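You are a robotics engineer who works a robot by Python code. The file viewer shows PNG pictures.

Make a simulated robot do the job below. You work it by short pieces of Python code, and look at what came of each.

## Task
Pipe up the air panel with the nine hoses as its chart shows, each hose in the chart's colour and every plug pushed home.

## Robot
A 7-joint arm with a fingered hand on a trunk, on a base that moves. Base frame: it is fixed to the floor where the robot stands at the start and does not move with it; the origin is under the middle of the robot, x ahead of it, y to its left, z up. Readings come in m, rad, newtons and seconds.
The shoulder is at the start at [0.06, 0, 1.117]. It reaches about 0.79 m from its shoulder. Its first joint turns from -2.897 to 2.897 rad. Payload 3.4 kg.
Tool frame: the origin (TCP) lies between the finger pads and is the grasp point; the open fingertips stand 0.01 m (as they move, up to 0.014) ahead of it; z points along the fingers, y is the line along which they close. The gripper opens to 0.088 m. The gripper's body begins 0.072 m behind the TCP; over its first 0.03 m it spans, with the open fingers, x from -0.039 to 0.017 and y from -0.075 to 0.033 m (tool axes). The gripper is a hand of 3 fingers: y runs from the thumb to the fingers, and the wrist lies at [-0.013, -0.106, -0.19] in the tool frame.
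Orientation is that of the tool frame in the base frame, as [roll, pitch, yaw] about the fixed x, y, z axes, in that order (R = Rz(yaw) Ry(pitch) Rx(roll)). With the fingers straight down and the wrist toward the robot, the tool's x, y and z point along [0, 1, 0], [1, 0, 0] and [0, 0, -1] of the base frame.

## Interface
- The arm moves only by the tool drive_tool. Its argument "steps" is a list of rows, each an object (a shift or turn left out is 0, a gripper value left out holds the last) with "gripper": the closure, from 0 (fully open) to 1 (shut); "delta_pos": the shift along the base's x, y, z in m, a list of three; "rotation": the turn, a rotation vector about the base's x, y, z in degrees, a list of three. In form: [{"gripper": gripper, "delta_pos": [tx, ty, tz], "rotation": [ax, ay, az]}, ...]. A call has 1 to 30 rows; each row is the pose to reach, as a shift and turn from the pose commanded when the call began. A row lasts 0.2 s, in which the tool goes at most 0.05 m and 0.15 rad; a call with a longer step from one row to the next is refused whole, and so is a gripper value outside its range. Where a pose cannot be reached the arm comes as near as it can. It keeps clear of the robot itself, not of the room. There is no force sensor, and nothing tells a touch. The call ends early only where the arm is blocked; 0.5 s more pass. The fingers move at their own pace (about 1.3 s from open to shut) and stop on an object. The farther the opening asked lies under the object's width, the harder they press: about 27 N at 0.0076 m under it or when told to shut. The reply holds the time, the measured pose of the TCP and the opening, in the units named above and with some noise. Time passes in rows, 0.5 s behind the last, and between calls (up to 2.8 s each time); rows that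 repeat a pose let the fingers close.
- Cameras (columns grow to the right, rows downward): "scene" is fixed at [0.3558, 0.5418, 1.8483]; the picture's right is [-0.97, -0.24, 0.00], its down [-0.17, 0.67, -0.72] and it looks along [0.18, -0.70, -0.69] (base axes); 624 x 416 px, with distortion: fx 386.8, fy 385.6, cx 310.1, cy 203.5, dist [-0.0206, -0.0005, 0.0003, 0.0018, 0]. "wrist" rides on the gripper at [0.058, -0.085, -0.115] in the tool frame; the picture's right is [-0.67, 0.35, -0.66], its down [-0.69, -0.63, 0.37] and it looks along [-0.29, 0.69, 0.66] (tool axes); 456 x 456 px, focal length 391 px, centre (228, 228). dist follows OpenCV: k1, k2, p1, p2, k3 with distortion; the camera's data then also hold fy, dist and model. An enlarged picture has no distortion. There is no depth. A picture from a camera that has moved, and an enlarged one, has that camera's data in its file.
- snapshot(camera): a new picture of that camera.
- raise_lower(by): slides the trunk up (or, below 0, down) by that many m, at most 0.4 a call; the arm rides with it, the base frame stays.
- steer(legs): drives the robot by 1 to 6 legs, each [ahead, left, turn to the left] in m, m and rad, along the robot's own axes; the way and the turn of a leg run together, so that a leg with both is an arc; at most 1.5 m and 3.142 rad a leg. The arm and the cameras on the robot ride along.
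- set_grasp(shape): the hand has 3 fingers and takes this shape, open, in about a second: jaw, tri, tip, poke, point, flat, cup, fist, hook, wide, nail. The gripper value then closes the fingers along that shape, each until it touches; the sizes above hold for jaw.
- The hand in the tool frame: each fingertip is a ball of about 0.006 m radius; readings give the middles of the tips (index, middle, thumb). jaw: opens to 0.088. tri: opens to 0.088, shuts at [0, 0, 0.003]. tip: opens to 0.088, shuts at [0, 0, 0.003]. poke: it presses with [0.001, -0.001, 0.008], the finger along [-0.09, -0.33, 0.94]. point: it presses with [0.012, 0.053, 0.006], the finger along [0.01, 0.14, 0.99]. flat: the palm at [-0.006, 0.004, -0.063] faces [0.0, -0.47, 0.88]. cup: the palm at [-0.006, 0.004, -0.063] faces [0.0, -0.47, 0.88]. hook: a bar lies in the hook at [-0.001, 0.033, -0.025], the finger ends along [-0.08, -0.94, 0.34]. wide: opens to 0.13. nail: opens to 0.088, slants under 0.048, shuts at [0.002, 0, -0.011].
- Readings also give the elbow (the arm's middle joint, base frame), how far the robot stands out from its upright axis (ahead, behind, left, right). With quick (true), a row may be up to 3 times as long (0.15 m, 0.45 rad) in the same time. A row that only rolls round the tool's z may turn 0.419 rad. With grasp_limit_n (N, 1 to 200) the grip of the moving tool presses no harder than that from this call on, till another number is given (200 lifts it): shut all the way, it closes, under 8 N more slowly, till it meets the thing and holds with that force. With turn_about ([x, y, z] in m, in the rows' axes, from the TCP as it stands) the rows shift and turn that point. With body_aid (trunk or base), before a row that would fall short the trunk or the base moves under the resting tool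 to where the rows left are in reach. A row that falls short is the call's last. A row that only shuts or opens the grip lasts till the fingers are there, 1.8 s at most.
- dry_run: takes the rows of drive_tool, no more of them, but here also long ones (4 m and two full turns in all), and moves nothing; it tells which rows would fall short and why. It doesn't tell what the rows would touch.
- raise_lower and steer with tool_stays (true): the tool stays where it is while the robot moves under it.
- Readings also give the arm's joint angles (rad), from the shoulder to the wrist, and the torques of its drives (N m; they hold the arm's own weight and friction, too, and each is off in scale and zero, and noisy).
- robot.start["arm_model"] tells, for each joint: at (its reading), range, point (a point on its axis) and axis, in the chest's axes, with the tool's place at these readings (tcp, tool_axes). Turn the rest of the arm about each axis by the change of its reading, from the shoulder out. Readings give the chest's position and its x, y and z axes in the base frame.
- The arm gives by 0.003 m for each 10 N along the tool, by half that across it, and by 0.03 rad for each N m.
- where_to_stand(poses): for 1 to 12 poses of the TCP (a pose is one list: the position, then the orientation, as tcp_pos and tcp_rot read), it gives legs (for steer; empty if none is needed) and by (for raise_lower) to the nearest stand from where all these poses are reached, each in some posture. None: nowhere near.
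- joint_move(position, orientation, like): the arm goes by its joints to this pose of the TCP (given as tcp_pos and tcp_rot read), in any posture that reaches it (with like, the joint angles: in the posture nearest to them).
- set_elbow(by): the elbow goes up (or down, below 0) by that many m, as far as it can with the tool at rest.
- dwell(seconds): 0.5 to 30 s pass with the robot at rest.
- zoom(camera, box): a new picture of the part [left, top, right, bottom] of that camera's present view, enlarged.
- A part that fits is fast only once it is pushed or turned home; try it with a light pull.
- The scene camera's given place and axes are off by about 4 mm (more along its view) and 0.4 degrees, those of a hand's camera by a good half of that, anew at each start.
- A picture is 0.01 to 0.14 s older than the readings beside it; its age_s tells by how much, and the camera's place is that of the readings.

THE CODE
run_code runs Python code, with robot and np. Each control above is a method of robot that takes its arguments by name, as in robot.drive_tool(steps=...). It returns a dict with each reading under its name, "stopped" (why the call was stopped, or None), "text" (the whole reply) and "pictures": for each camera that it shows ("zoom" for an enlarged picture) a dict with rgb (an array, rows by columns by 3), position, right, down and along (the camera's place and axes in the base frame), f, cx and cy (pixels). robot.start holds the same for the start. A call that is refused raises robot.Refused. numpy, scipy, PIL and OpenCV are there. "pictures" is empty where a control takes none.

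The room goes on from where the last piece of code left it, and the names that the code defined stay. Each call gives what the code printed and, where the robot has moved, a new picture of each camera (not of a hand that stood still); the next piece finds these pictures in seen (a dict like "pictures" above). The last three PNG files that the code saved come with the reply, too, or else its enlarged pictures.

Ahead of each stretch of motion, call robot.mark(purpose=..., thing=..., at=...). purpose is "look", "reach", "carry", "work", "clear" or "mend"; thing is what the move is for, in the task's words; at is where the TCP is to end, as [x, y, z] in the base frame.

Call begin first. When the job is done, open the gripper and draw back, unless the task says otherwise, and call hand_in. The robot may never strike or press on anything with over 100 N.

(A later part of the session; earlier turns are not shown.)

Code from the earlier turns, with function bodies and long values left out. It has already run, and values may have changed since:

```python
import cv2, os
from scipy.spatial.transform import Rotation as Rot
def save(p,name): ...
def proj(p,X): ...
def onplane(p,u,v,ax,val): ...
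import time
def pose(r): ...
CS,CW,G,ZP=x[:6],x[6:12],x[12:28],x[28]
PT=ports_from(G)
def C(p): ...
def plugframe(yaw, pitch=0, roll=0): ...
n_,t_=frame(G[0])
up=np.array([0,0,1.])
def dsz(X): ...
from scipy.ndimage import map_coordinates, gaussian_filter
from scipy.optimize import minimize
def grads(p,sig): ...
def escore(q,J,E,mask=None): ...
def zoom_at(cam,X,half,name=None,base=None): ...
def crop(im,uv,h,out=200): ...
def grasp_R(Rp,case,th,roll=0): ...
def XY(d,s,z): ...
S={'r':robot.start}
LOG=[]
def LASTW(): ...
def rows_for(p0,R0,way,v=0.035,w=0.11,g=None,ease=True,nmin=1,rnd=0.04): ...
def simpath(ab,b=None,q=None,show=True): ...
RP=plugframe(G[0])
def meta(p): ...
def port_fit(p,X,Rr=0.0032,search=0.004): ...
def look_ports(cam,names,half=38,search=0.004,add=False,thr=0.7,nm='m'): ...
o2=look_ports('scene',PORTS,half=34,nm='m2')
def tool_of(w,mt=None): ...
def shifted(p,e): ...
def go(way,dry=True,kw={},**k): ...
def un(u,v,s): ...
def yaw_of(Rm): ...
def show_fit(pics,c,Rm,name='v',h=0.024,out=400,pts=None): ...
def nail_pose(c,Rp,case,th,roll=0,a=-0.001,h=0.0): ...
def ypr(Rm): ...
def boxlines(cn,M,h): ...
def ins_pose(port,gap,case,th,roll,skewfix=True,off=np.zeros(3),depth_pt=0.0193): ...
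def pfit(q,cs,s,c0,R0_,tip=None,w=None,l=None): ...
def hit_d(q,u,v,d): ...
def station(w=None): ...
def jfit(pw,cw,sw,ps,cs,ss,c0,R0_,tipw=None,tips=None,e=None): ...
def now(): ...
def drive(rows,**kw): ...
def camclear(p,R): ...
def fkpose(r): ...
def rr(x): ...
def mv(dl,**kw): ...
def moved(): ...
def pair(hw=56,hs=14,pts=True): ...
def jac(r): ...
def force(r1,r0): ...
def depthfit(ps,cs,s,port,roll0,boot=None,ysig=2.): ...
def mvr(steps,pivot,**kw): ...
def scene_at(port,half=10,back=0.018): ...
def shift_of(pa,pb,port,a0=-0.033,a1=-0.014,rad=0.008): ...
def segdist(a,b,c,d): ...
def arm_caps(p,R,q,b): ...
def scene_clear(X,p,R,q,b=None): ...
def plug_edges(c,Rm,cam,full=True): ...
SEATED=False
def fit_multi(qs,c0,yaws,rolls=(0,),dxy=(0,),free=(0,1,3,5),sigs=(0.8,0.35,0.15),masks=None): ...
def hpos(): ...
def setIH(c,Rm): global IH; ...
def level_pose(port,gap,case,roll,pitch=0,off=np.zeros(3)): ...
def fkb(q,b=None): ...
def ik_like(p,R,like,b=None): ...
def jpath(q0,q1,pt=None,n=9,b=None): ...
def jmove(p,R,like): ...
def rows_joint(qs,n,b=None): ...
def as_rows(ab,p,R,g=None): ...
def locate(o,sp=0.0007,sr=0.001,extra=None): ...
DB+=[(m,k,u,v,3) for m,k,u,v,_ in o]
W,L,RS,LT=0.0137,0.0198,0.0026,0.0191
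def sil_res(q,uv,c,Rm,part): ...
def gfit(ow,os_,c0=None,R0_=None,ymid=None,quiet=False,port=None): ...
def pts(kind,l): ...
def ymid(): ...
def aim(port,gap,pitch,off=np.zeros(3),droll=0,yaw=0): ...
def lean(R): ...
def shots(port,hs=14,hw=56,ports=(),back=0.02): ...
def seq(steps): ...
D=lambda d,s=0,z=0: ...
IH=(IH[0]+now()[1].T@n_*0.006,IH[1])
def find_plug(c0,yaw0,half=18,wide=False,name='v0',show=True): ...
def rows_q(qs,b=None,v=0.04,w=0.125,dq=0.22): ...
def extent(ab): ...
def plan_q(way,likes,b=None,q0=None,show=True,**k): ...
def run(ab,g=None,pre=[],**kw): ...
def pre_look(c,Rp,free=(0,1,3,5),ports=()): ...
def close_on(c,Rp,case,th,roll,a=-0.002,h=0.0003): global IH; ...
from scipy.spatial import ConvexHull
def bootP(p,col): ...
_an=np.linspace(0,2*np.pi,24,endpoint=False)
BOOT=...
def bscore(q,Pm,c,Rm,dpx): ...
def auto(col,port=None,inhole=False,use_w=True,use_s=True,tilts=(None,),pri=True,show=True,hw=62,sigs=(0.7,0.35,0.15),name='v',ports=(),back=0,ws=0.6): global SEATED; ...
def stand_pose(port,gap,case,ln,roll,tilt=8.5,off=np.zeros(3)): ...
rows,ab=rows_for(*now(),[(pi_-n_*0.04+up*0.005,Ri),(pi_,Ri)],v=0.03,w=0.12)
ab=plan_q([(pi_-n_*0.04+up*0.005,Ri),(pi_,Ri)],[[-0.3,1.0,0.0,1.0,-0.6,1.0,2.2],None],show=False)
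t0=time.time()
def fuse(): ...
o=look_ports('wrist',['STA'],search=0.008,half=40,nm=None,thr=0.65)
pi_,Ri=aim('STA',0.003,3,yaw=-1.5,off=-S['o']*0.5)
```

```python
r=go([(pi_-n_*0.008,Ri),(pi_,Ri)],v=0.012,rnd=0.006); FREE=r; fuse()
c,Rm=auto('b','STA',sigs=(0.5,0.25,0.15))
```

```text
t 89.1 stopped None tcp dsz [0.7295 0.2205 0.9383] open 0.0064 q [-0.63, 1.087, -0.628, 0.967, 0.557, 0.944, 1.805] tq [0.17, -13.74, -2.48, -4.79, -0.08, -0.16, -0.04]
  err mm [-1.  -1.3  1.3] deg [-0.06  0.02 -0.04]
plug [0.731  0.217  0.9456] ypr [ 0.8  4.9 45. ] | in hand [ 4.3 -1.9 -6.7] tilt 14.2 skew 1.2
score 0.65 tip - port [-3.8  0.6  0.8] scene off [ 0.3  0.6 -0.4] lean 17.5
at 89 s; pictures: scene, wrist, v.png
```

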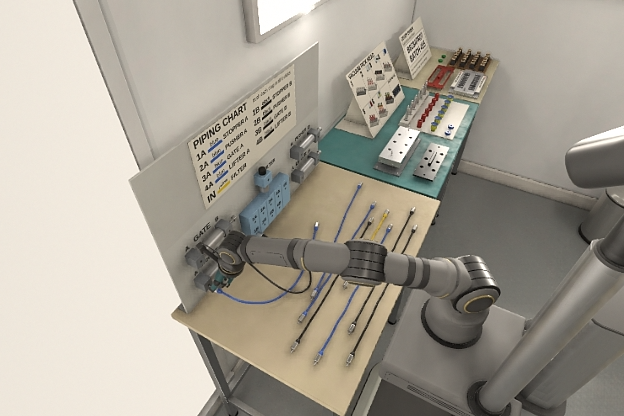

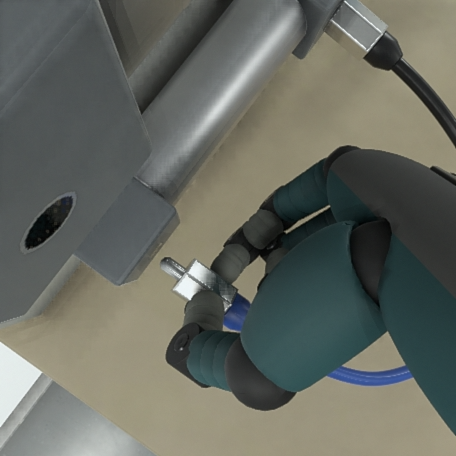

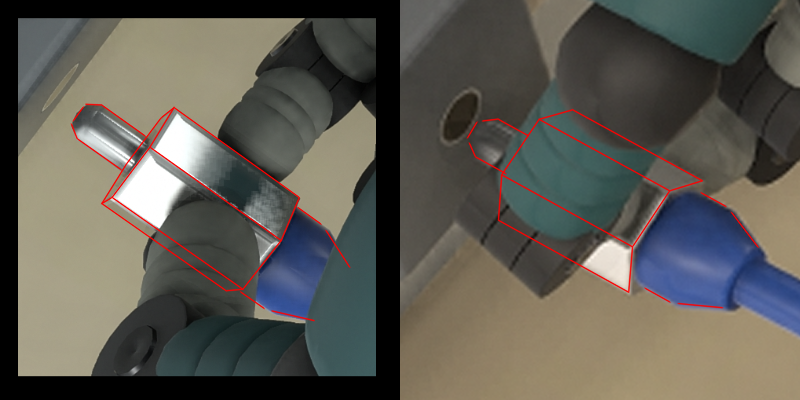

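```python
def sight(names,thr=0.62):
    """port sightings in the hand camera, with a zoom that suits the distance"""
    out=[]; b=C(LASTW())
    for k in names:
        v=PT[k]-b['position']
        if v@b['along']<0.02 or v@n_<0.003: continue
        u,w=proj(b,PT[k])
        if not(10<u<446 and 10<w<446): continue
        p=zoom_at('wrist',PT[k],int(max(38,min(120,390*0.013/np.linalg.norm(v))))); g=(v@n_)/np.linalg.norm(v)
        uv,sc,off,im=port_fit(p,PT[k],search=0.004 if g>0.4 else 0.009)
        print(k,round(float(sc),2),(off[1:]*1000).round(1),end=' | ')
        if sc>(thr if g<0.4 else 0.75): out.append((meta(p),k,uv[0],uv[1],1.0))
    print(); return out
def relocate(names):
    o=sight(names); pr_=pose(S['r'])[0]-tool_of(S['w'])[0]
    locate(o,extra=lambda e:(e[:3]-pr_)/0.0008); DB.extend([(m,k,u,v,4) for m,k,u,v,_ in o])
SOFF={}
for m,k,u,v,_ in o2:
    X=hit_d(C(m),u,v,PT[k]@n_); SOFF[k]=X-PT[k]
print({k:np.round(dsz(v)[1:]*1000,1).tolist() for k,v in SOFF.items()})
relocate(['STA','GAA']); c,Rm=auto('b','STA',sigs=(0.25,0.12))
```

```text
{'1A': [-0.2, 0.1], '2A': [0.1, 0.3], '3A': [0.0, 0.2], '4A': [0.1, 0.2], 'IN': [0.1, 0.2], '1B': [-0.0, -0.0], '2B': [0.0, 0.3], '3B': [-0.0, 0.0], '4B': [-0.1, -0.0], 'FIL': [0.0, 0.1], 'STA': [-0.2, -0.2], 'STB': [-0.1, 0.2], 'GAB': [0.1, 0.1], 'GAA': [0.1, 0.3], 'PUA': [0.2, 0.1], 'PUB': [0.0, -0.1], 'LIA': [-0.3, -0.1], 'LIB': [-0.4, -0.3]}
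STA 0.31 [-6.4 -8.5] | GAA 0.79 [-1.2 -1.3] | 
stand shift [0.4 1.2 0.2] [-0.5  0.5  1.   1.5  0.3  0.1 -0.   0.  -0.3  0.5  0.1]
plug [0.731  0.2178 0.946 ] ypr [ 0.9  4.7 44.8] | in hand [ 4.3 -2.  -6.9] tilt 14.4 skew 1.2
score 0.67 tip - port [-3.9  1.1  1.2] scene off [-0.   0.2 -0.2] lean 17.5
at 89 s; pictures: v.png
```

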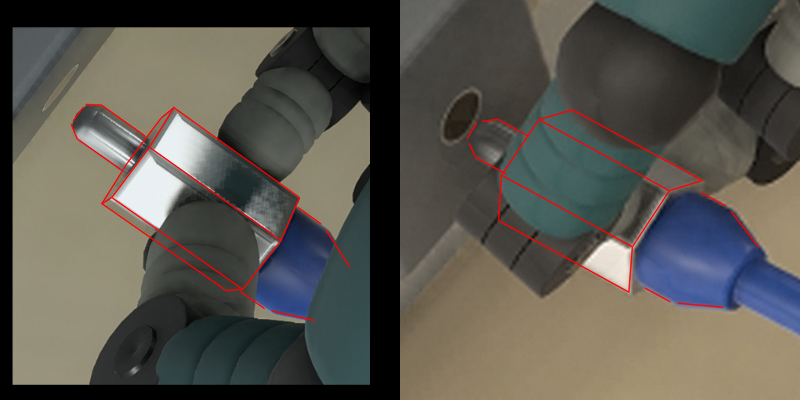

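```python
p,R=now(); robot.mark(purpose='work',thing='blue hose, plug into STOPPER A',at=[float(a) for a in p+n_*0.013])
r=mv([(1.5,-1,-0.8),(4,-1,-0.8),(7,-1,-0.4),(9.3,-1,0)]); print('force',force(r,FREE))
relocate(['GAA']); c,Rm=auto('b','STA',sigs=(0.5,0.25,0.15))
```

```text
t 90.4 stopped None tcp dsz [0.7362 0.2197 0.9375] open 0.0063 q [-0.597, 1.129, -0.625, 0.883, 0.557, 0.979, 1.815] tq [0.56, -16.49, -3.6, -6.04, 0.03, -1.47, 0.11]
force [5.1 0.7 2.1]
GAA 0.55 [-2.  -3.9] | 
stand shift [-0.1  0.7 -0.1] [ 0.2  1.  -0.1  0.   0.   0.  -0.2 -1.1  0.1]
plug [0.737  0.2158 0.9447] ypr [ 2.7  2.1 47.9] | in hand [ 3.1 -1.9 -6.8] tilt 17.4 skew 1.2
score 0.57 tip - port [ 2.6 -0.  -1. ] scene off [ 0.9  0.7 -0.2] lean 17.4
at 90 s; pictures: scene, wrist, v.png
```

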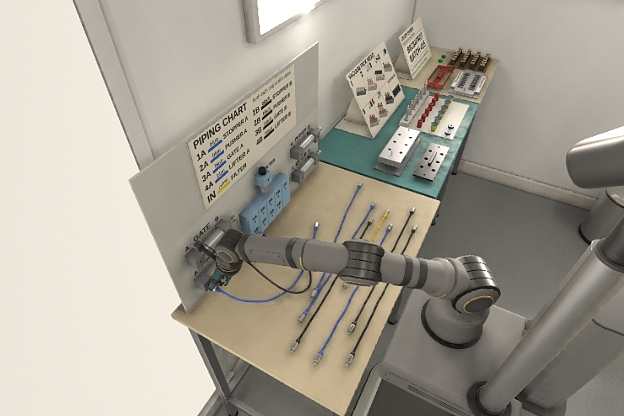

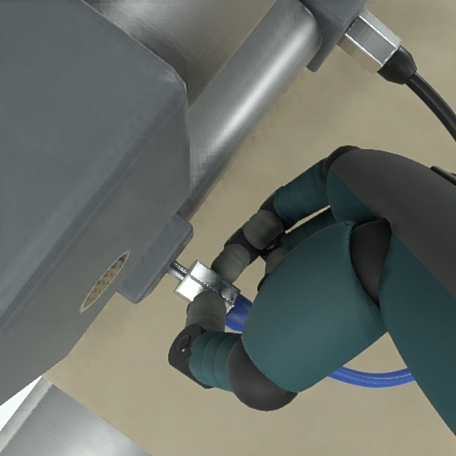

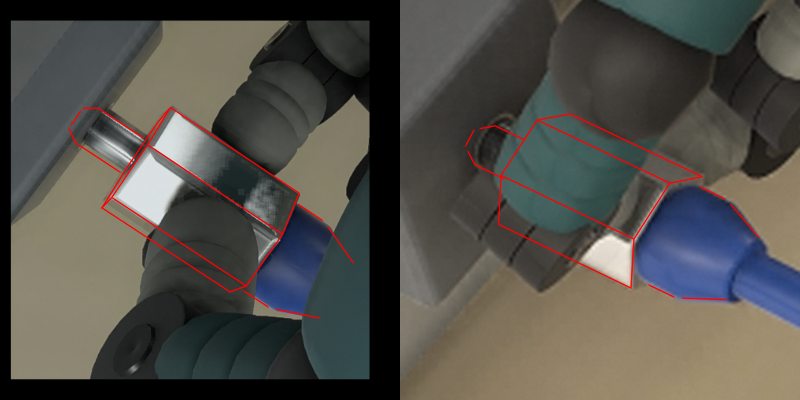

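```python
r=mv([(2.5,0.4,0.3),(5,0.6,0.5),(7.5,0.6,0.5),(10,0.6,0.5),(12,0.6,0.5),(12.8,0.6,0.5)]); moved(); print('force',force(r,FREE),camclear(*now()))
fuse(); c,Rm=auto('b','STA',inhole=True,pri=False,back=0.002,sigs=(0.7,0.35,0.15))
```

```text
t 92.0 stopped None tcp dsz [0.7462 0.2185 0.9393] open 0.0063 q [-0.552, 1.19, -0.621, 0.757, 0.557, 1.033, 1.84] tq [2.76, -17.7, -4.68, -7.93, -0.15, -3.6, 0.34]
moved fk [ 9.8  0.3 -0.9] tcp [10.  -1.2  1.8]
force [16.3  1.3  1.4] [0.7751 0.2109 1.1019]
plug [0.7419 0.2152 0.9454] ypr [ 6.4  4.4 42.7] | in hand [-1.4 -1.5 -8.3] tilt 18.0 skew -3.1
score 0.49 tip - port [7.1 0.4 0.6] scene off [ 0.4  0.2 -0. ] lean 17.6
at 92 s; pictures: scene, wrist, v.png
```

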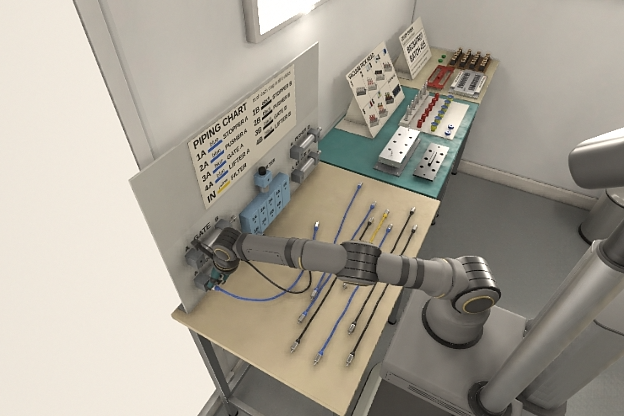

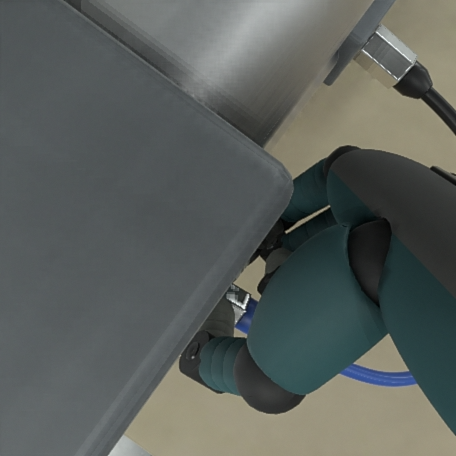

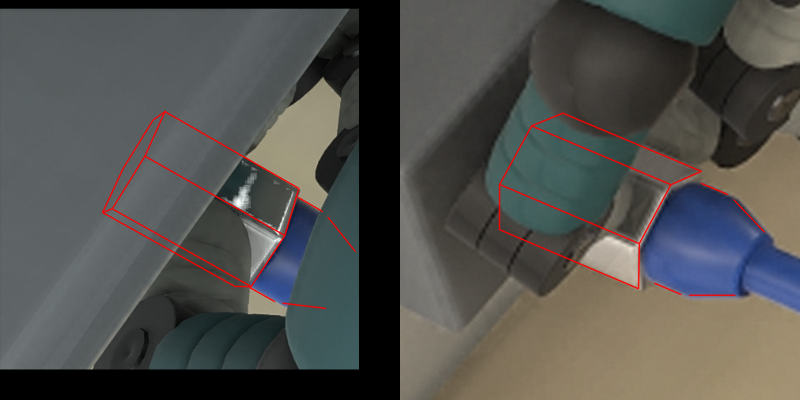

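```python
print(r['fingertips'])
r=mv([(0.5,1.2,0.3),(2,1.6,0.5),(3.4,1.6,0.5)]); moved(); print('force',force(r,FREE),camclear(*now()),r['fingertips'])
fuse(); c,Rm=auto('b','STA',inhole=True,pri=False,sigs=(0.6,0.3,0.15))
```

```text
[[0.0028, 0.0092, -0.0083], [-0.0071, -0.0019, -0.0491], [-0.0014, -0.0123, -0.0117]]
t 93.0 stopped None tcp dsz [0.7493 0.2198 0.9392] open 0.0063 q [-0.536, 1.216, -0.623, 0.702, 0.555, 1.058, 1.855] tq [2.28, -18.33, -4.48, -8.44, 0.02, -4.0, 0.28]
moved fk [3.4 0.5 0.1] tcp [ 3.1  1.3 -0.1]
force [18.   2.6  1.7] [0.7797 0.2117 1.103 ] [[0.003, 0.009, -0.0087], [-0.0071, -0.0019, -0.0491], [-0.0017, -0.0109, -0.0121]]
plug [0.7445 0.2159 0.9456] ypr [ 6.2  4.4 39.2] | in hand [-2.2 -1.  -8.5] tilt 17.8 skew -3.3
score 0.3 tip - port [9.6 0.9 0.8] scene off [ 0.  -0.   0.1] lean 17.5
at 93 s; pictures: scene, wrist, v.png
```

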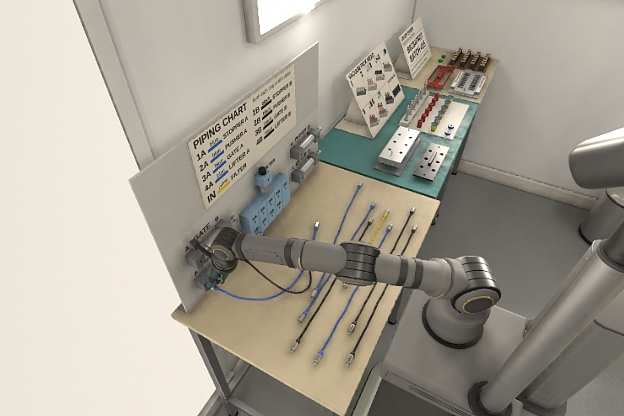

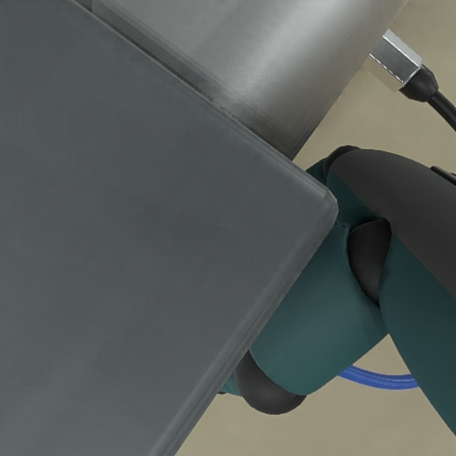

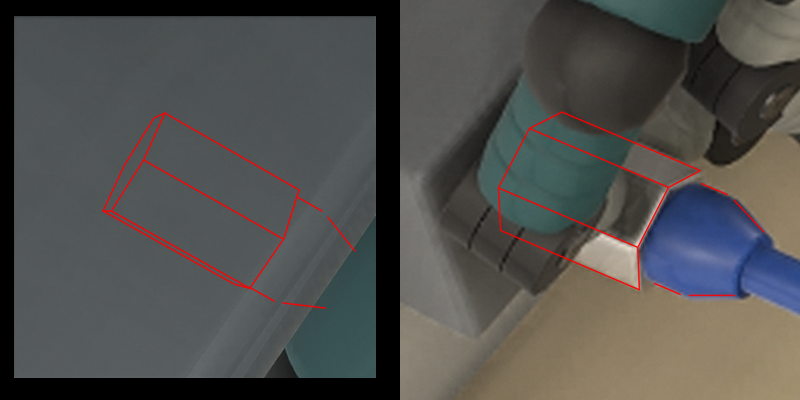

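```python
def seat_and_pull(port,extra=1.5,lat=(0,0),a0=-0.036,a1=-0.02):
    pa=scene_at(port); f0=force(S['r'],FREE)[0]
    r=mv([(extra/2,0,0),(extra,0,0)]); f1=force(r,FREE); pb=scene_at(port); sh=shift_of(pa,pb,port,a0,a1,0.006); print('press',f1,sh)
    if sh[0][0]>0.6: save(np.hstack([pa['rgb'][50:350,150:500],pb['rgb'][50:350,150:500]]),'v'); print('still moving'); return False
    back=f1[0]*0.45+2.5
    r=mv([(-back*0.35,0,0),(-back*0.7,lat[0]/2,lat[1]/2),(-back*0.92,*lat),(-back,*lat)]); pc=scene_at(port); print('pull',force(r,FREE),shift_of(pb,pc,port,a0,a1,0.006))
    save(np.hstack([pb['rgb'][50:350,150:500],pc['rgb'][50:350,150:500]]),'v'); return True
seat_and_pull('STA',lat=(-1,-0.5))
c0=onplane(C(robot.start['pictures']['scene']),316.5,226,2,ZP)
cR,RpR=find_plug(c0,G[0]-np.radians(90),wide=True)
```

```text
t 93.7 stopped None tcp dsz [0.7496 0.2195 0.9382] open 0.0062 q [-0.525, 1.23, -0.623, 0.67, 0.555, 1.073, 1.864] tq [2.71, -19.14, -4.65, -9.13, -0.06, -4.72, 0.35]
press [21.4  3.1  2. ] (array([-0.03, -0.01]), np.float64(0.999))
t 94.8 stopped None tcp dsz [0.7473 0.219  0.9395] open 0.0049 q [-0.567, 1.168, -0.621, 0.799, 0.553, 1.009, 1.834] tq [-2.38, -13.46, -0.84, -3.02, 0.13, 1.23, -0.27]
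pull [-7.8  1.  -0.4] (array([ 0.49, -2.19]), np.float64(0.987))
plug on table [ 0.6304 -0.1841  0.8686] [-73.6  -0.    0. ] 0.46
at 95 s; pictures: scene, wrist, v.png, v0.png
```

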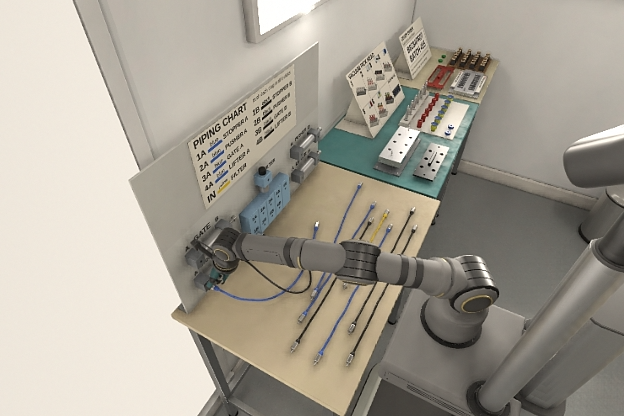

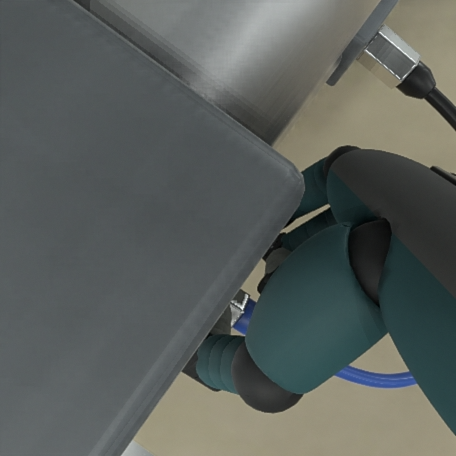

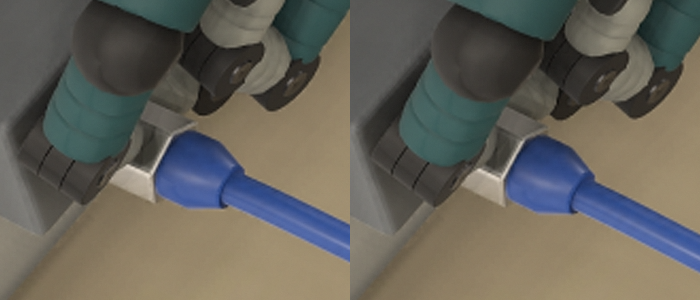

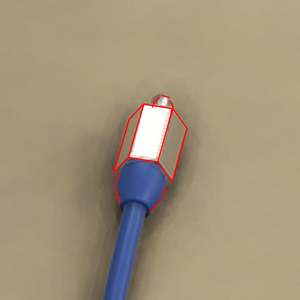

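```python
def plan_transit(pg,Rg,like,back=0.02,rise=0.05,hover=0.08,zmid=None,dmid=None,b=None,start=None,show=True):
    p,R=now(); q0=np.array(S['r']['joint angles']); pr=p-n_*back-R[:,2]*rise
    way=[(pr,R)]; likes=[None]
    qh,_=ik_like(pg+up*hover,Rg,np.array(like,float),b); qr,_=ik_like(pr,R,q0,b)
    if zmid is not None:
        qm=(qh+qr)/2; x,Rx,_=fkb(qm,b); X=dsz(x); X[2]=zmid
        if dmid is not None: X[0]=dmid
        way.append((XY(*X),Rx)); likes.append(qm)
    way+=[(pg+up*hover,Rg),(pg,Rg)]; likes+=[qh,None]
    ab=plan_q(way,likes,b=b,show=show,v=0.045,w=0.14,dq=0.26)
    if show: print(np.round([dsz(a[0]) for a in ab[::2]],3).tolist())
    return ab
pg,Rg=nail_pose(cR,RpR,'B',20,roll=-2,a=-0.003,h=0.009)
ab=plan_transit(pg,Rg,[0.5,0.8,0.1,1.7,0.2,-0.1,-1.6],zmid=1.01,dmid=0.66)
print(robot.dry_run(steps=as_rows(ab,*now()))['text'][:100]); save(np.zeros((8,8,3)),'x')
```

```text
20 rows; postures [[-0.66, 0.91, -0.65, 1.18, 0.53, 0.92, 1.72], [-0.06, 0.5, -0.27, 1.6, 0.43, 0.66, 0.25], [0.63, 0.56, 0.22, 1.77, 0.49, 0.18, -1.34], [0.76, 0.8, 0.38, 1.74, 0.42, -0.01, -1.4]]
 front [0.767 0.738 0.722 0.715 0.703 0.699 0.695 0.686 0.674 0.668] 
 low [0.943 0.972 0.983 0.994 1.005 0.992 0.975 0.961 0.952 0.889]
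[[0.739, 0.211, 0.951], [0.71, 0.154, 0.98], [0.7, 0.096, 0.989], [0.683, 0.046, 0.999], [0.664, 0.003, 1.007], [0.656, -0.037, 0.992], [0.651, -0.079, 0.974], [0.644, -0.122, 0.959], [0.636, -0.166, 0.95], [0.632, -0.187, 0.888]]
every row is in reach
fingertips at the last pose, as now bent (base frame): [[0.57, -0.333, 0.875],
at 95 s; pictures: scene, wrist, x.png
```

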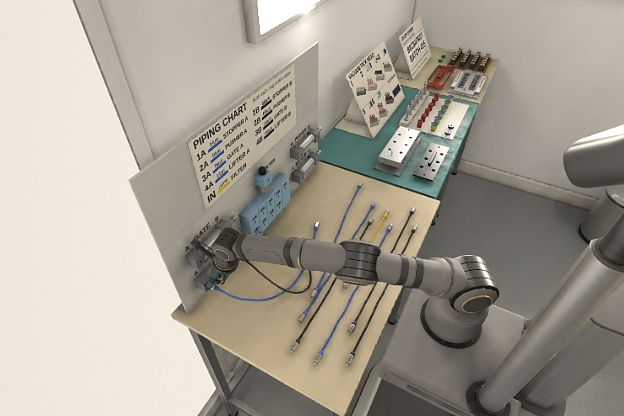

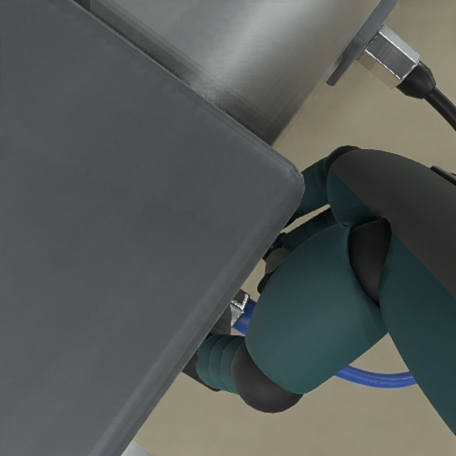

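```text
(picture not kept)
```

```python
def release(thing,g=0.70,fwd=2.0):
    p,R=now(); robot.mark(purpose='clear',thing=thing,at=[float(a) for a in p-n_*0.02-R[:,2]*0.05])
    return drive([{'delta_pos':D(fwd),'gripper':g},{'delta_pos':D(fwd),'gripper':g}])
def seated(port,col,name='b3',show=True):
    """depth of a plug that stands free in its port, from the scene camera"""
    global SEATED
    SEATED=True; ps=scene_at(port,10,0.014); q=C(ps); pp=q['f']/np.linalg.norm(PT[port]-q['position'])/1000; Pm=bootP(ps,col); best=None
    pre={sg:(grads(q,max(1,sg*pp)),cv2.GaussianBlur(Pm,(0,0),max(1,sg*pp))) for sg in (0.5,0.2)}
    def un_(x):
        Rm=RP@plugframe(*np.radians([x[1]*3,x[2]*3,x[3]*6])); return PT[port]+SOFF[port]+Rm[:,0]*(x[0]/1000-LT),Rm
    for ro in (0,2.5,5,7.5):
        x=np.array([8.7,0,0.7,ro])
        for sg in (0.5,0.2):
            J,Bm=pre[sg]
            def f(x):
                c,Rm=un_(x); return -escore(q,J,plug_edges(c,Rm,q['position']))-0.4*bscore(q,Bm,c,Rm,max(1.5,sg*pp))+0.003*(x[1]**2+(x[2]-0.7)**2)
            so=minimize(f,x,method='Nelder-Mead',options=dict(initial_simplex=np.vstack([x,x+np.eye(4)*sg*1.5]),xatol=0.02,fatol=1e-4)); x=so.x
        if best is None or so.fun<best[0]: best=(so.fun,x)
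    x=best[1]; c,Rm=un_(x); print(port,'depth',round(x[0],1),'yaw,pitch',np.round(x[1:3]*3,1),'score',round(-best[0],2))
    im=crop(np.asarray(ps['rgb']).astype(np.uint8),proj(q,c-Rm[:,0]*0.002),0.024*pp*1000,260)
    if show: save(im,name)
    SEATED=False; return x[0],im
release('blue hose, plug in STOPPER A')
robot.mark(purpose='reach',thing='blue hose, plug for 1A',at=[float(a) for a in pg-up*0.008])
r=run(ab); fuse()
c2,R2=pre_look(cR,RpR)
save(np.hstack([seated(k,cl,show=False)[1] for k,cl in (('STA','b'),('STB','k'),('1B','k'))]),'b3')
```

```text
t 95.7 stopped None tcp dsz [0.7443 0.2196 0.9368] open 0.023 q [-0.565, 1.171, -0.62, 0.794, 0.553, 1.012, 1.833] tq [-0.12, -14.16, -2.6, -4.42, -0.09, -0.26, -0.04]
t 101.0 stopped None tcp dsz [ 0.6342 -0.1887  0.8678] open 0.027 q [0.735, 0.808, 0.354, 1.721, 0.546, 0.002, -1.515] tq [0.3, -12.1, 2.01, -3.68, -0.05, -0.26, -0.02]
  err mm [ 2.  -2.3 -0.7] [ 2.8 -2.9 -0.4] deg [ 0.3  0.3 -0.1]
plug [ 0.6306 -0.1846  0.8686] [-1.512  0.001 -0.045] 0.28 tips mm [[0.7, 21.5, 8.2], [-0.4, -17.7, 9.8]]
STA depth 8.6 yaw,pitch [2.3 3.6] score 0.66
STB depth 8.5 yaw,pitch [-2.7  1.4] score 0.58
1B depth 8.4 yaw,pitch [1.5 1.2] score 0.55
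at 101 s; pictures: scene, wrist, v.png, b3.png
```

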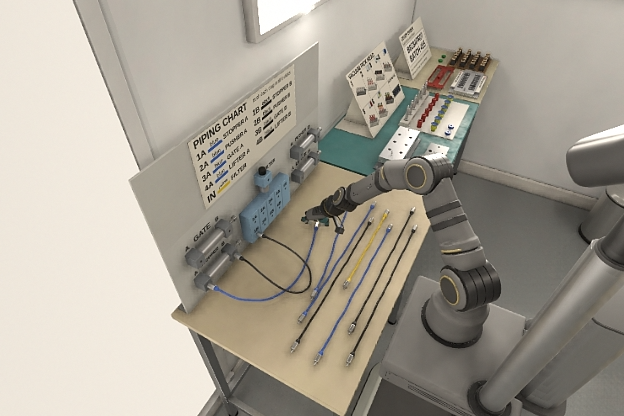

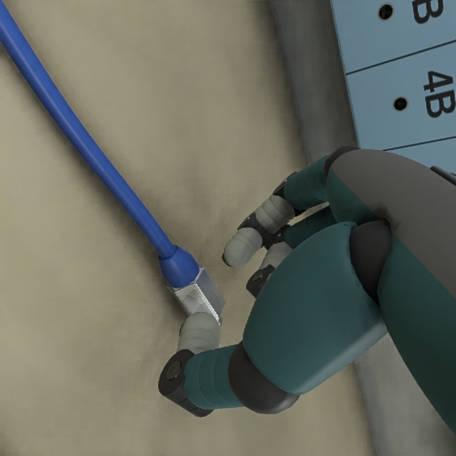

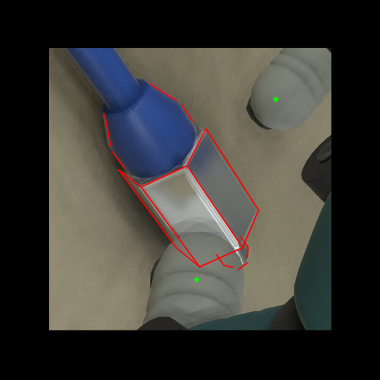

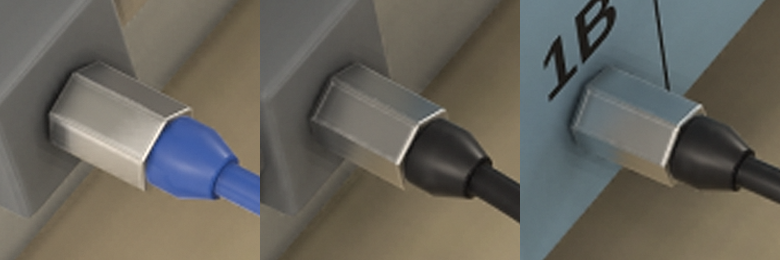

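```python
def close_on(c,Rp,case,th,roll,a=-0.003,h=0.0003):
    global IH
    R0_=Rp; Rp=plugframe(yaw_of(Rp)); pg,Rg=nail_pose(c,Rp,case,th,roll=roll,a=a,h=h)
    p,R=now(); ab=[((pg*0.8+p*0.2)*[1,1,0]+up*(pg[2]+0.004),Rg),(pg,Rg),(pg,Rg)]
    rows=as_rows(ab,p,R); rows+=[dict(rows[-1],gripper=1.0)]
    r=drive(rows,grasp_limit_n=5); print(r['fingertips'],'err',np.round(dsz(now()[0]-pg)*1000,1),np.round(dsz(pose(r)[0]-pg)*1000,1))
    p,R=now(); IH=(np.array([0.0015,-0.002,-0.0095])+R.T@Rp[:,0]*-a,R.T@R0_); fuse(); return r
def plan_carry(pi_,Ri,like,lift=0.05,via=None,zin=0.006,gapin=0.035,b=None,show=True):
    p,R=now(); way=[(p+up*lift,R)]; likes=[None]; q0=np.array(S['r']['joint angles'])
    qe,_=ik_like(pi_-n_*gapin+up*zin,Ri,np.array(like,float),b)
    if via is not None:
        ql,_=ik_like(p+up*lift,R,q0,b); qm=(qe+ql)/2; x,Rx,_=fkb(qm,b); X=dsz(x)
        for i in range(3):
            if via[i] is not None: X[i]=via[i]
        way.append((XY(*X),Rx)); likes.append(qm)
    way+=[(pi_-n_*gapin+up*zin,Ri),(pi_,Ri)]; likes+=[qe,None]
    ab=plan_q(way,likes,b=b,show=show,v=0.035,w=0.125,dq=0.24)
    if show: print(np.round([dsz(a[0]+a[1]@IH[0]) for a in ab[::2]],3).tolist())
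    return [(p+up*0.002,R),(p+up*0.005,R)]+[a for a in ab if np.linalg.norm(a[0]-p)>0.008]
r=close_on(c2,R2,'B',20,-2,a=-0.0035)
c,Rm=auto('b',pri=False,sigs=(0.6,0.3,0.15),ws=0.3)
pi_,Ri=stand_pose('1A',0.02,'B',19,-5,tilt=10)
ab=plan_carry(pi_,Ri,[0.35,0.9,0.2,1.2,0.5,1.0,-2.3],via=[0.65,None,0.975])
```

```text
t 103.3 stopped None tcp dsz [ 0.6329 -0.185   0.8602] open 0.0094 q [0.782, 0.836, 0.408, 1.735, 0.511, -0.03, -1.543] tq [-0.28, -11.36, 1.8, -3.24, 0.0, -0.1, 0.02]
[[0.0036, 0.0089, -0.0107], [-0.0072, -0.0023, -0.0465], [0.0021, -0.0144, -0.0117]] err [-0.2  0.9  1.3] [1.3 0.8 0.7]
plug [ 0.6292 -0.1845  0.8686] ypr [-70.1  -1.5   3.3] | in hand [-1.5 -2.9 -8. ] tilt 21.6 skew 2.3
14 rows; postures [[0.71, 0.67, 0.31, 1.77, 0.53, 0.09, -1.47], [0.57, 0.59, 0.27, 1.61, 0.56, 0.6, -1.82], [0.37, 0.79, 0.21, 1.25, 0.56, 1.03, -2.2], [0.32, 0.96, 0.18, 0.98, 0.52, 1.11, -2.13]]
 front [0.668 0.672 0.674 0.671 0.676 0.684 0.71 ] 
 low [0.876 0.924 0.948 0.972 0.976 0.977 0.975]
[[0.629, -0.185, 0.884], [0.636, -0.166, 0.932], [0.645, -0.134, 0.956], [0.65, -0.102, 0.981], [0.664, -0.07, 0.984], [0.675, -0.037, 0.986], [0.703, -0.015, 0.983]]
at 103 s; pictures: scene, wrist, v.png
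```

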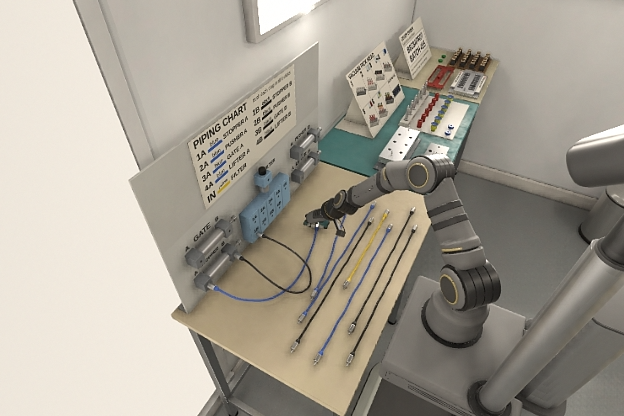

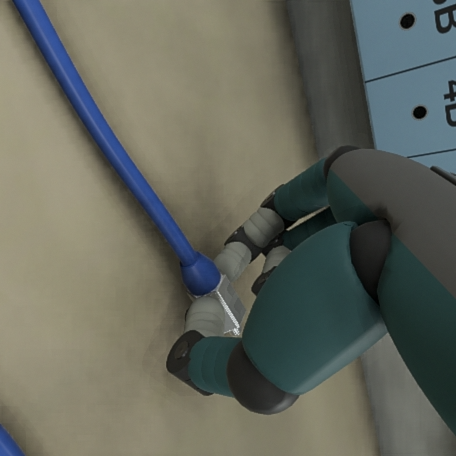

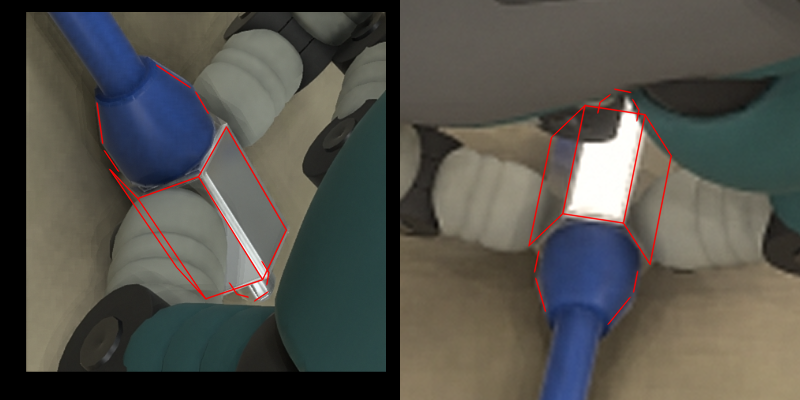

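```python
import inspect
print(now())
print(np.round(dsz(pi_),4))
```

```text
Z (cam, box, name=None)
save (p, name)
ray (p, u, v)
proj (p, X)
tri (obs)
onplane (p, u, v, ax, val)
darkc (p, u, v, r=7)
pose (r)
overlay (p, pts=(), lines=(), name='ov', col=(255, 0, 0), scale=1)
corr (p, cal)
isscene (p)
frame (phi)
ports_from (g)
res (x)
C (p)
plugframe (yaw, pitch=0, roll=0)
hexv (w)
pts_plug (c, Rm, w, L)
rr (x)
dsz (X)
plug_edges (c, Rm, cam, full=True)
grads (p, sig)
escore (q, J, E, mask=None)
fit_table_plug (p, c0, yaw0, z=None, span=0.003)
zoom_at (cam, X, half, name=None, base=None)
crop (im, uv, h, out=200)
mosaic (ims, nc)
fk (q)
chest (b)
ik (p, R, b, q, it=60, null=0.0)
base_dsz (d, s, h=None)
grasp_R (Rp, case, th, roll=0)
XY (d, s, z)
LASTW ()
took (r, show=True)
rows_for (p0, R0, way, v=0.035, w=0.11, g=None, ease=True, nmin=1, rnd=0.04)
basenow ()
simpath (ab, b=None, q=None, show=True)
leg_to (b)
camtool (r, w)
meta (p)
port_fit (p, X, Rr=0.0032, search=0.004)
look_ports (cam, names, half=38, search=0.004, add=False, thr=0.7, nm='m')
drive (rows, **kw)
snap ()
loc (a, k)
mount ()
orth (p)
tool_of (w, mt=None)
skey (p)
shifted (p, e)
BA (sp=0.0005, sr=0.0007, show=True)
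grasp_pose (c, Rp, case, th, roll=None, front=0.0023, low=-0.0005)
now ()
go (way, dry=True, kw={}, **k)
view (X, hw=70, hs=22, lines=None, pts=None, name='v', plug=None)
big (p, name, scale=2, grid=50)
un (u, v, s)
fit_plug (pics, c0, R0_, free=(0, 1, 5), masks=None, sigs=(0.8, 0.35, 0.12), prior=None, step=0.8)
yaw_of (Rm)
show_fit (pics, c, Rm, name='v', h=0.024, out=400, pts=None)
nail_pose (c, Rp, case, th, roll=0, a=-0.001, h=0.0)
fkw (r, cp=None)
rel (pw, c, Rp, free=(0, 1, 5), **k)
fit_held (pw, ps, c0, R0_, tries=((0, 0),), use_scene=True)
ypr (Rm)
fit_joint (pw, ps, c0, R0_, off0=array([0., 0., 0.]), sigs=(0.8, 0.4, 0.2, 0.1), step=1.2, ws=0.7)
held (tries=((0, 0),), scene=True, hw=60, name='v', show=True)
boxlines (cn, M, h)
ins_pose (port, gap, case, th, roll, skewfix=True, off=array([0., 0., 0.]), depth_pt=0.0193)
pfit (q, cs, s, c0, R0_, tip=None, w=None, l=None)
hit_d (q, u, v, d)
station (w=None)
jfit (pw, cw, sw, ps, cs, ss, c0, R0_, tipw=None, tips=None, e=None)
_drive (rows, **kw)
aim (port, gap, pitch, off=array([0., 0., 0.]), droll=0, yaw=0)
camclear (p, R)
fkpose (r)
mv (dl, **kw)
moved ()
pair (hw=56, hs=14, pts=True)
jac (r)
force (r1, r0)
depthfit (ps, cs, s, port, roll0, boot=None, ysig=2.0)
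mvr (steps, pivot, **kw)
scene_at (port, half=10, back=0.018)
shift_of (pa, pb, port, a0=-0.033, a1=-0.014, rad=0.008)
segdist (a, b, c, d)
arm_caps (p, R, q, b)
scene_clear (X, p, R, q, b=None)
fit_multi (qs, c0, yaws, rolls=(0,), dxy=(0,), free=(0, 1, 3, 5), sigs=(0.8, 0.35, 0.15), masks=None)
hpos ()
setIH (c, Rm)
level_pose (port, gap, case, roll, pitch=0, off=array([0., 0., 0.]))
fkb (q, b=None)
ik_like (p, R, like, b=None)
jpath (q0, q1, pt=None, n=9, b=None)
jmove (p, R, like)
rows_joint (qs, n, b=None)
pts (kind, l)
as_rows (ab, p, R, g=None)
locate (o, sp=0.0007, sr=0.001, extra=None)
sil_res (q, uv, c, Rm, part)
gfit (ow, os_, c0=None, R0_=None, ymid=None, quiet=False, port=None)
ymid ()
lean (R)
shots (port, hs=14, hw=56, ports=(), back=0.02)
seq (steps)
D (d, s=0, z=0)
find_plug (c0, yaw0, half=18, wide=False, name='v0', show=True)
rows_q (qs, b=None, v=0.04, w=0.125, dq=0.22)
extent (ab)
plan_q (way, likes, b=None, q0=None, show=True, **k)
run (ab, g=None, pre=[], **kw)
pre_look (c, Rp, free=(0, 1, 3, 5), ports=())
close_on (c, Rp, case, th, roll, a=-0.003, h=0.0003)
bootP (p, col)
bscore (q, Pm, c, Rm, dpx)
stand_pose (port, gap, case, ln, roll, tilt=8.5, off=array([0., 0., 0.]))
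fuse ()
sight (names, thr=0.62)
relocate (names)
seat_and_pull (port, extra=1.5, lat=(0, 0), a0=-0.036, a1=-0.02)
plan_transit (pg, Rg, like, back=0.02, rise=0.05, hover=0.08, zmid=None, dmid=None, b=None, start=None, show=True)
release (thing, g=0.7, fwd=2.0)
seated (port, col, name='b3', show=True)
plan_carry (pi_, Ri, like, lift=0.05, via=None, zin=0.006, gapin=0.035, b=None, show=True)
(array([ 0.5649, -0.3387,  0.8605]), array([[-0.0619,  0.998 , -0.0142],
       [ 0.9366,  0.0532, -0.3464],
       [-0.3449, -0.0347, -0.938 ]]))
[ 0.7161 -0.0127  0.9721]
at 103 s; pictures: none, as the robot has not moved
```

```python
robot.mark(purpose='carry',thing='blue hose, plug for 1A',at=[float(a) for a in pi_])
r=run(ab,g=1.0,grasp_limit_n=27)
print(r['fingertips'])
relocate(['1A','2A','3A','2B','3B','4A','4B'])
c,Rm=auto('b','1A',tilts=(8.5,14))
```

```text
t 107.1 stopped None tcp dsz [ 0.7145 -0.0114  0.9719] open 0.0065 q [0.461, 0.995, 0.476, 0.986, 0.257, 1.068, -2.023] tq [0.24, -14.06, 2.5, -4.63, 0.44, -0.07, -0.04]
  err mm [-1.4  1.7 -0.9] [-1.3  1.3 -0.2] deg [ 0.2 -0.1  0.3]
[[0.0033, 0.0086, -0.0095], [-0.0072, -0.0022, -0.0503], [0.0031, -0.0135, -0.0112]]
1A 0.36 [-3.9  0. ] | 2B 0.73 [1.  0.1] | 
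stand shift [ 0.  -0.2  0.3] [-0.  -0.2  0.5  0.   0.   0.   0.   0.2 -0.5]
plug [ 0.7119 -0.012   0.9795] ypr [12.1 17.2 -7.1] | in hand [-0.1 -1.5 -8.4] tilt 0.7 skew 9.8
score 0.55 tip - port [-24.1   6.3   1.9] scene off [-0.1 -0.1  0. ] lean 19.2
at 107 s; pictures: scene, wrist, v.png
```

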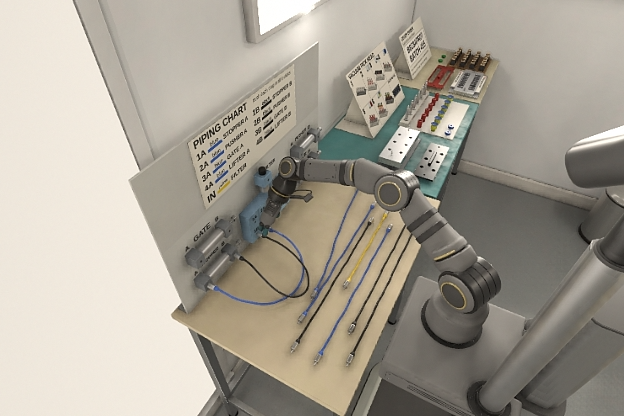

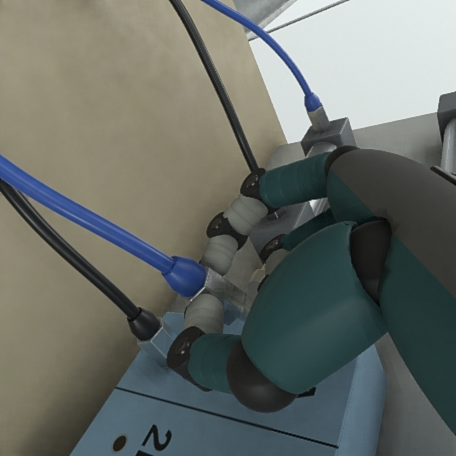

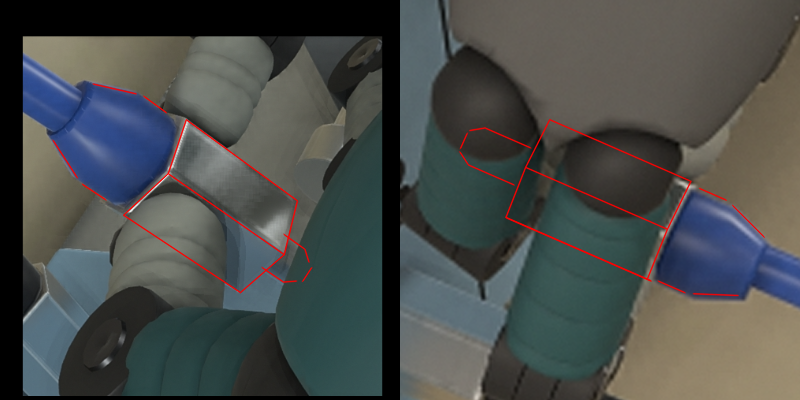

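```python
pi_,Ri=aim('1A',0.005,14,yaw=-1.5)
print(dsz(pi_),lean(Ri)); 
rows,ab=rows_for(*now(),[(pi_,Ri)],v=0.012,w=0.08)
simpath(ab); print(extent(ab))
robot.mark(purpose='carry',thing='blue hose, plug for 1A',at=[float(a) for a in pi_])
r=run(ab); FREE=r
relocate(['1A','2A','3A','2B','3B'])
c,Rm=auto('b','1A',tilts=(None,4))
```

```text
[ 0.7326 -0.0133  0.9705] 14.5
end q [ 0.43  1.06  0.45  0.86  0.26  1.05 -1.79] err 0.0002 elbow [ 0.3692 -0.0683  1.2169] wrist [ 0.6747 -0.1026  1.1605] sw 0.548 margin [2.4  1.   2.09 0.83 2.6  0.93 1.  ]
(array([0.7233, 0.7284, 0.7343, 0.7394, 0.7417]), array([0.9716, 0.9716, 0.9716, 0.9717, 0.9717]))
t 109.1 stopped None tcp dsz [ 0.7314 -0.0148  0.9716] open 0.0066 q [0.417, 1.044, 0.431, 0.887, 0.29, 1.038, -1.801] tq [0.16, -14.43, 2.34, -4.75, 0.44, -0.06, -0.03]
  err mm [ 0.7 -0.3  1.4] [-1.2 -1.5  1.1] deg [-0.   0.2 -0.2]
1A 0.0 [ 5.5 -2.2] | 2A 0.55 [1.5 1.8] | 2B 0.84 [0.4 2.6] | 
stand shift [-1.4 -0.6 -0.6] [-0.6 -0.2 -2.1 -0.3 -0.9  0.1  0.5  0.   0.9  0.7 -0.3]
plug [ 0.7287 -0.0152  0.9783] ypr [-2.2  8.7 -5.3] | in hand [ 0.9 -2.  -7.5] tilt 5.9 skew 9.6
score 0.65 tip - port [-6.2 -1.4 -2.1] scene off [-0.1  0.  -0.1] lean 14.3
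at 109 s; pictures: scene, wrist, v.png
```

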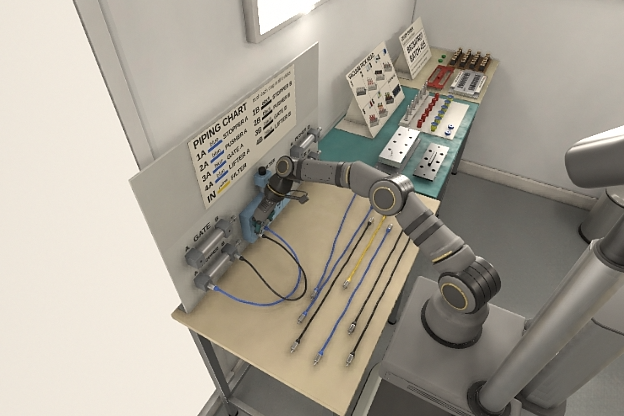

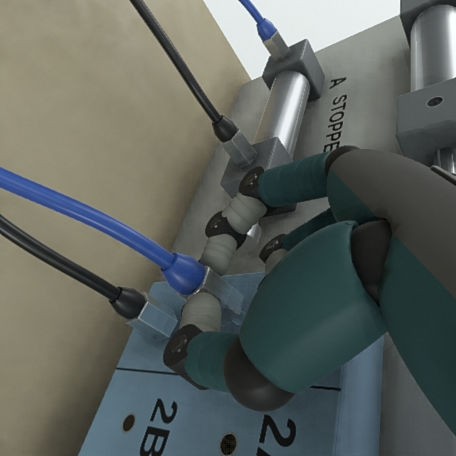

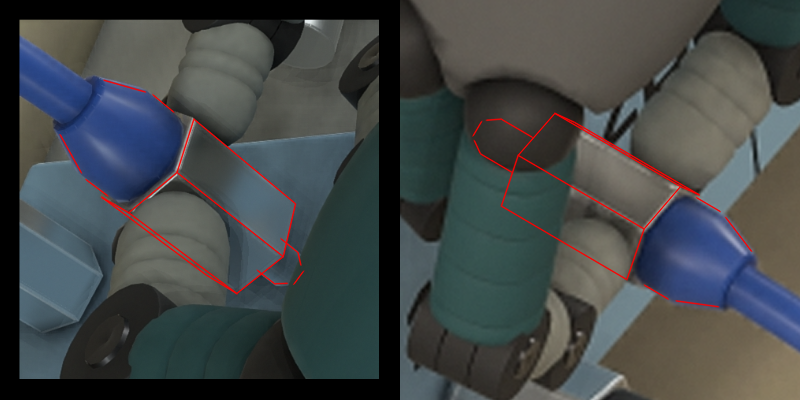

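```python
robot.mark(purpose='work',thing='blue hose, plug into 1A',at=[float(a) for a in now()[0]+XY(0.022,0.0014,0.005)])
r=mv([(2,1.3,1.9),(5,1.3,2.1),(8,1.3,2.3),(9.5,1.3,3.2),(10.5,1.3,4.6)]); moved(); print(force(r,FREE))
relocate(['2A','2B'])
c,Rm=auto('b','1A',tilts=(None,10))
```

```text
t 110.7 stopped None tcp dsz [ 0.7411 -0.01    0.9723] open 0.0059 q [0.379, 1.1, 0.421, 0.77, 0.276, 1.091, -1.775] tq [2.17, -17.36, 1.02, -8.16, 0.15, -1.26, -0.07]
moved fk [9.3 4.3 2.3] tcp [9.7 4.8 0.7]
[ 4.2 -4.3  3.9]
2B 0.84 [0.  2.6] | 
stand shift [-0.8 -0.2 -1.2] [-0.4 -0.3 -1.2  0.1 -1.7  0.1  0.3  0.1  0.3  0.6  1.1]
plug [ 0.7379 -0.0108  0.9804] ypr [-11.8   8.5  -0.4] | in hand [ 0.9 -2.2 -7.7] tilt 6.5 skew -0.2
score 0.75 tip - port [ 2.6 -0.1 -0.2] scene off [-0.1  0.  -0.1] lean 14.3
at 111 s; pictures: scene, wrist, v.png
```

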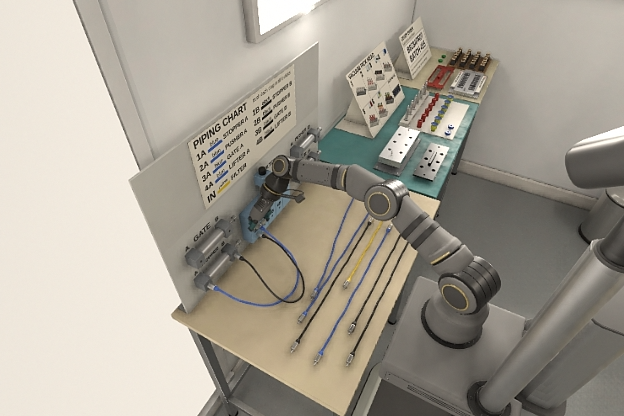

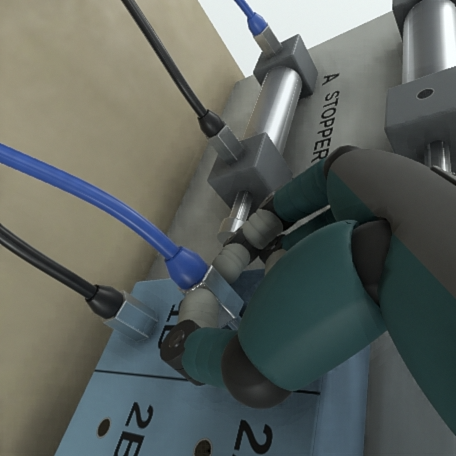

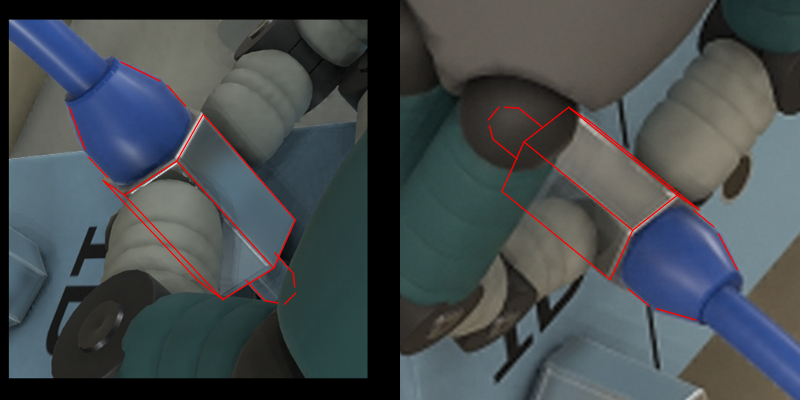

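```python
for x in LOG[-3:]: print(x['fingertips'],x['opening'])
print(LOG[-1]['text'][:1500])
p,R=now(); print(dsz(p), np.round([dsz(R[:,i]) for i in range(3)],3))
a=zoom_at('scene',PT['1A']-n_*0.015+up*0.02,40); b=robot.zoom(camera='wrist',box=[130,120,360,350])['pictures']['zoom']
save(np.hstack([cv2.resize(np.asarray(a['rgb']).astype(np.uint8),(750,500)),cv2.resize(np.asarray(b['rgb']).astype(np.uint8),(500,500))]),'v')
```

```text
[[0.0033, 0.0086, -0.0095], [-0.0072, -0.0022, -0.0503], [0.0031, -0.0135, -0.0112]] 0.0065
[[0.0085, 0.0075, -0.0099], [-0.0072, -0.0022, -0.0503], [0.0039, -0.0142, -0.0107]] 0.0066
[[0.003, 0.0079, -0.0102], [-0.0072, -0.0022, -0.0503], [0.0055, -0.0127, -0.0119]] 0.0059
t: 110.7
tcp_pos: [0.7145, -0.1969, 0.9723]
tcp_rot: [-3.106, 0.262, 2.686]
opening: 0.0059
shape: nail
fingertips: [[0.003, 0.0079, -0.0102], [-0.0072, -0.0022, -0.0503], [0.0055, -0.0127, -0.0119]]
joint angles: [0.379, 1.1, 0.421, 0.77, 0.276, 1.091, -1.775]
joint torques: [2.17, -17.36, 1.02, -8.16, 0.15, -1.26, -0.07]
elbow: [0.3488, -0.1578, 1.2044]
joints allow a turn about the tool's z of: [1.571, -0.175]
trunk travel left (down, up): [-0.59, 0.0]
robot x, y, heading: [0.0822, -0.0041, -0.249]
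stands out: [0.676, 0.278, 0.276, 0.278]
chest position: [0.084, -0.0077, 1.1168]
chest axes: [[0.9688, -0.2477, 0.0], [0.2477, 0.9688, -0.0009], [0.0002, 0.0008, 1.0]]
[ 0.7412 -0.0095  0.9731] [[-0.947  0.19  -0.259]
 [ 0.206  0.978 -0.034]
 [ 0.247 -0.085 -0.965]]
at 111 s; pictures: v.png
```

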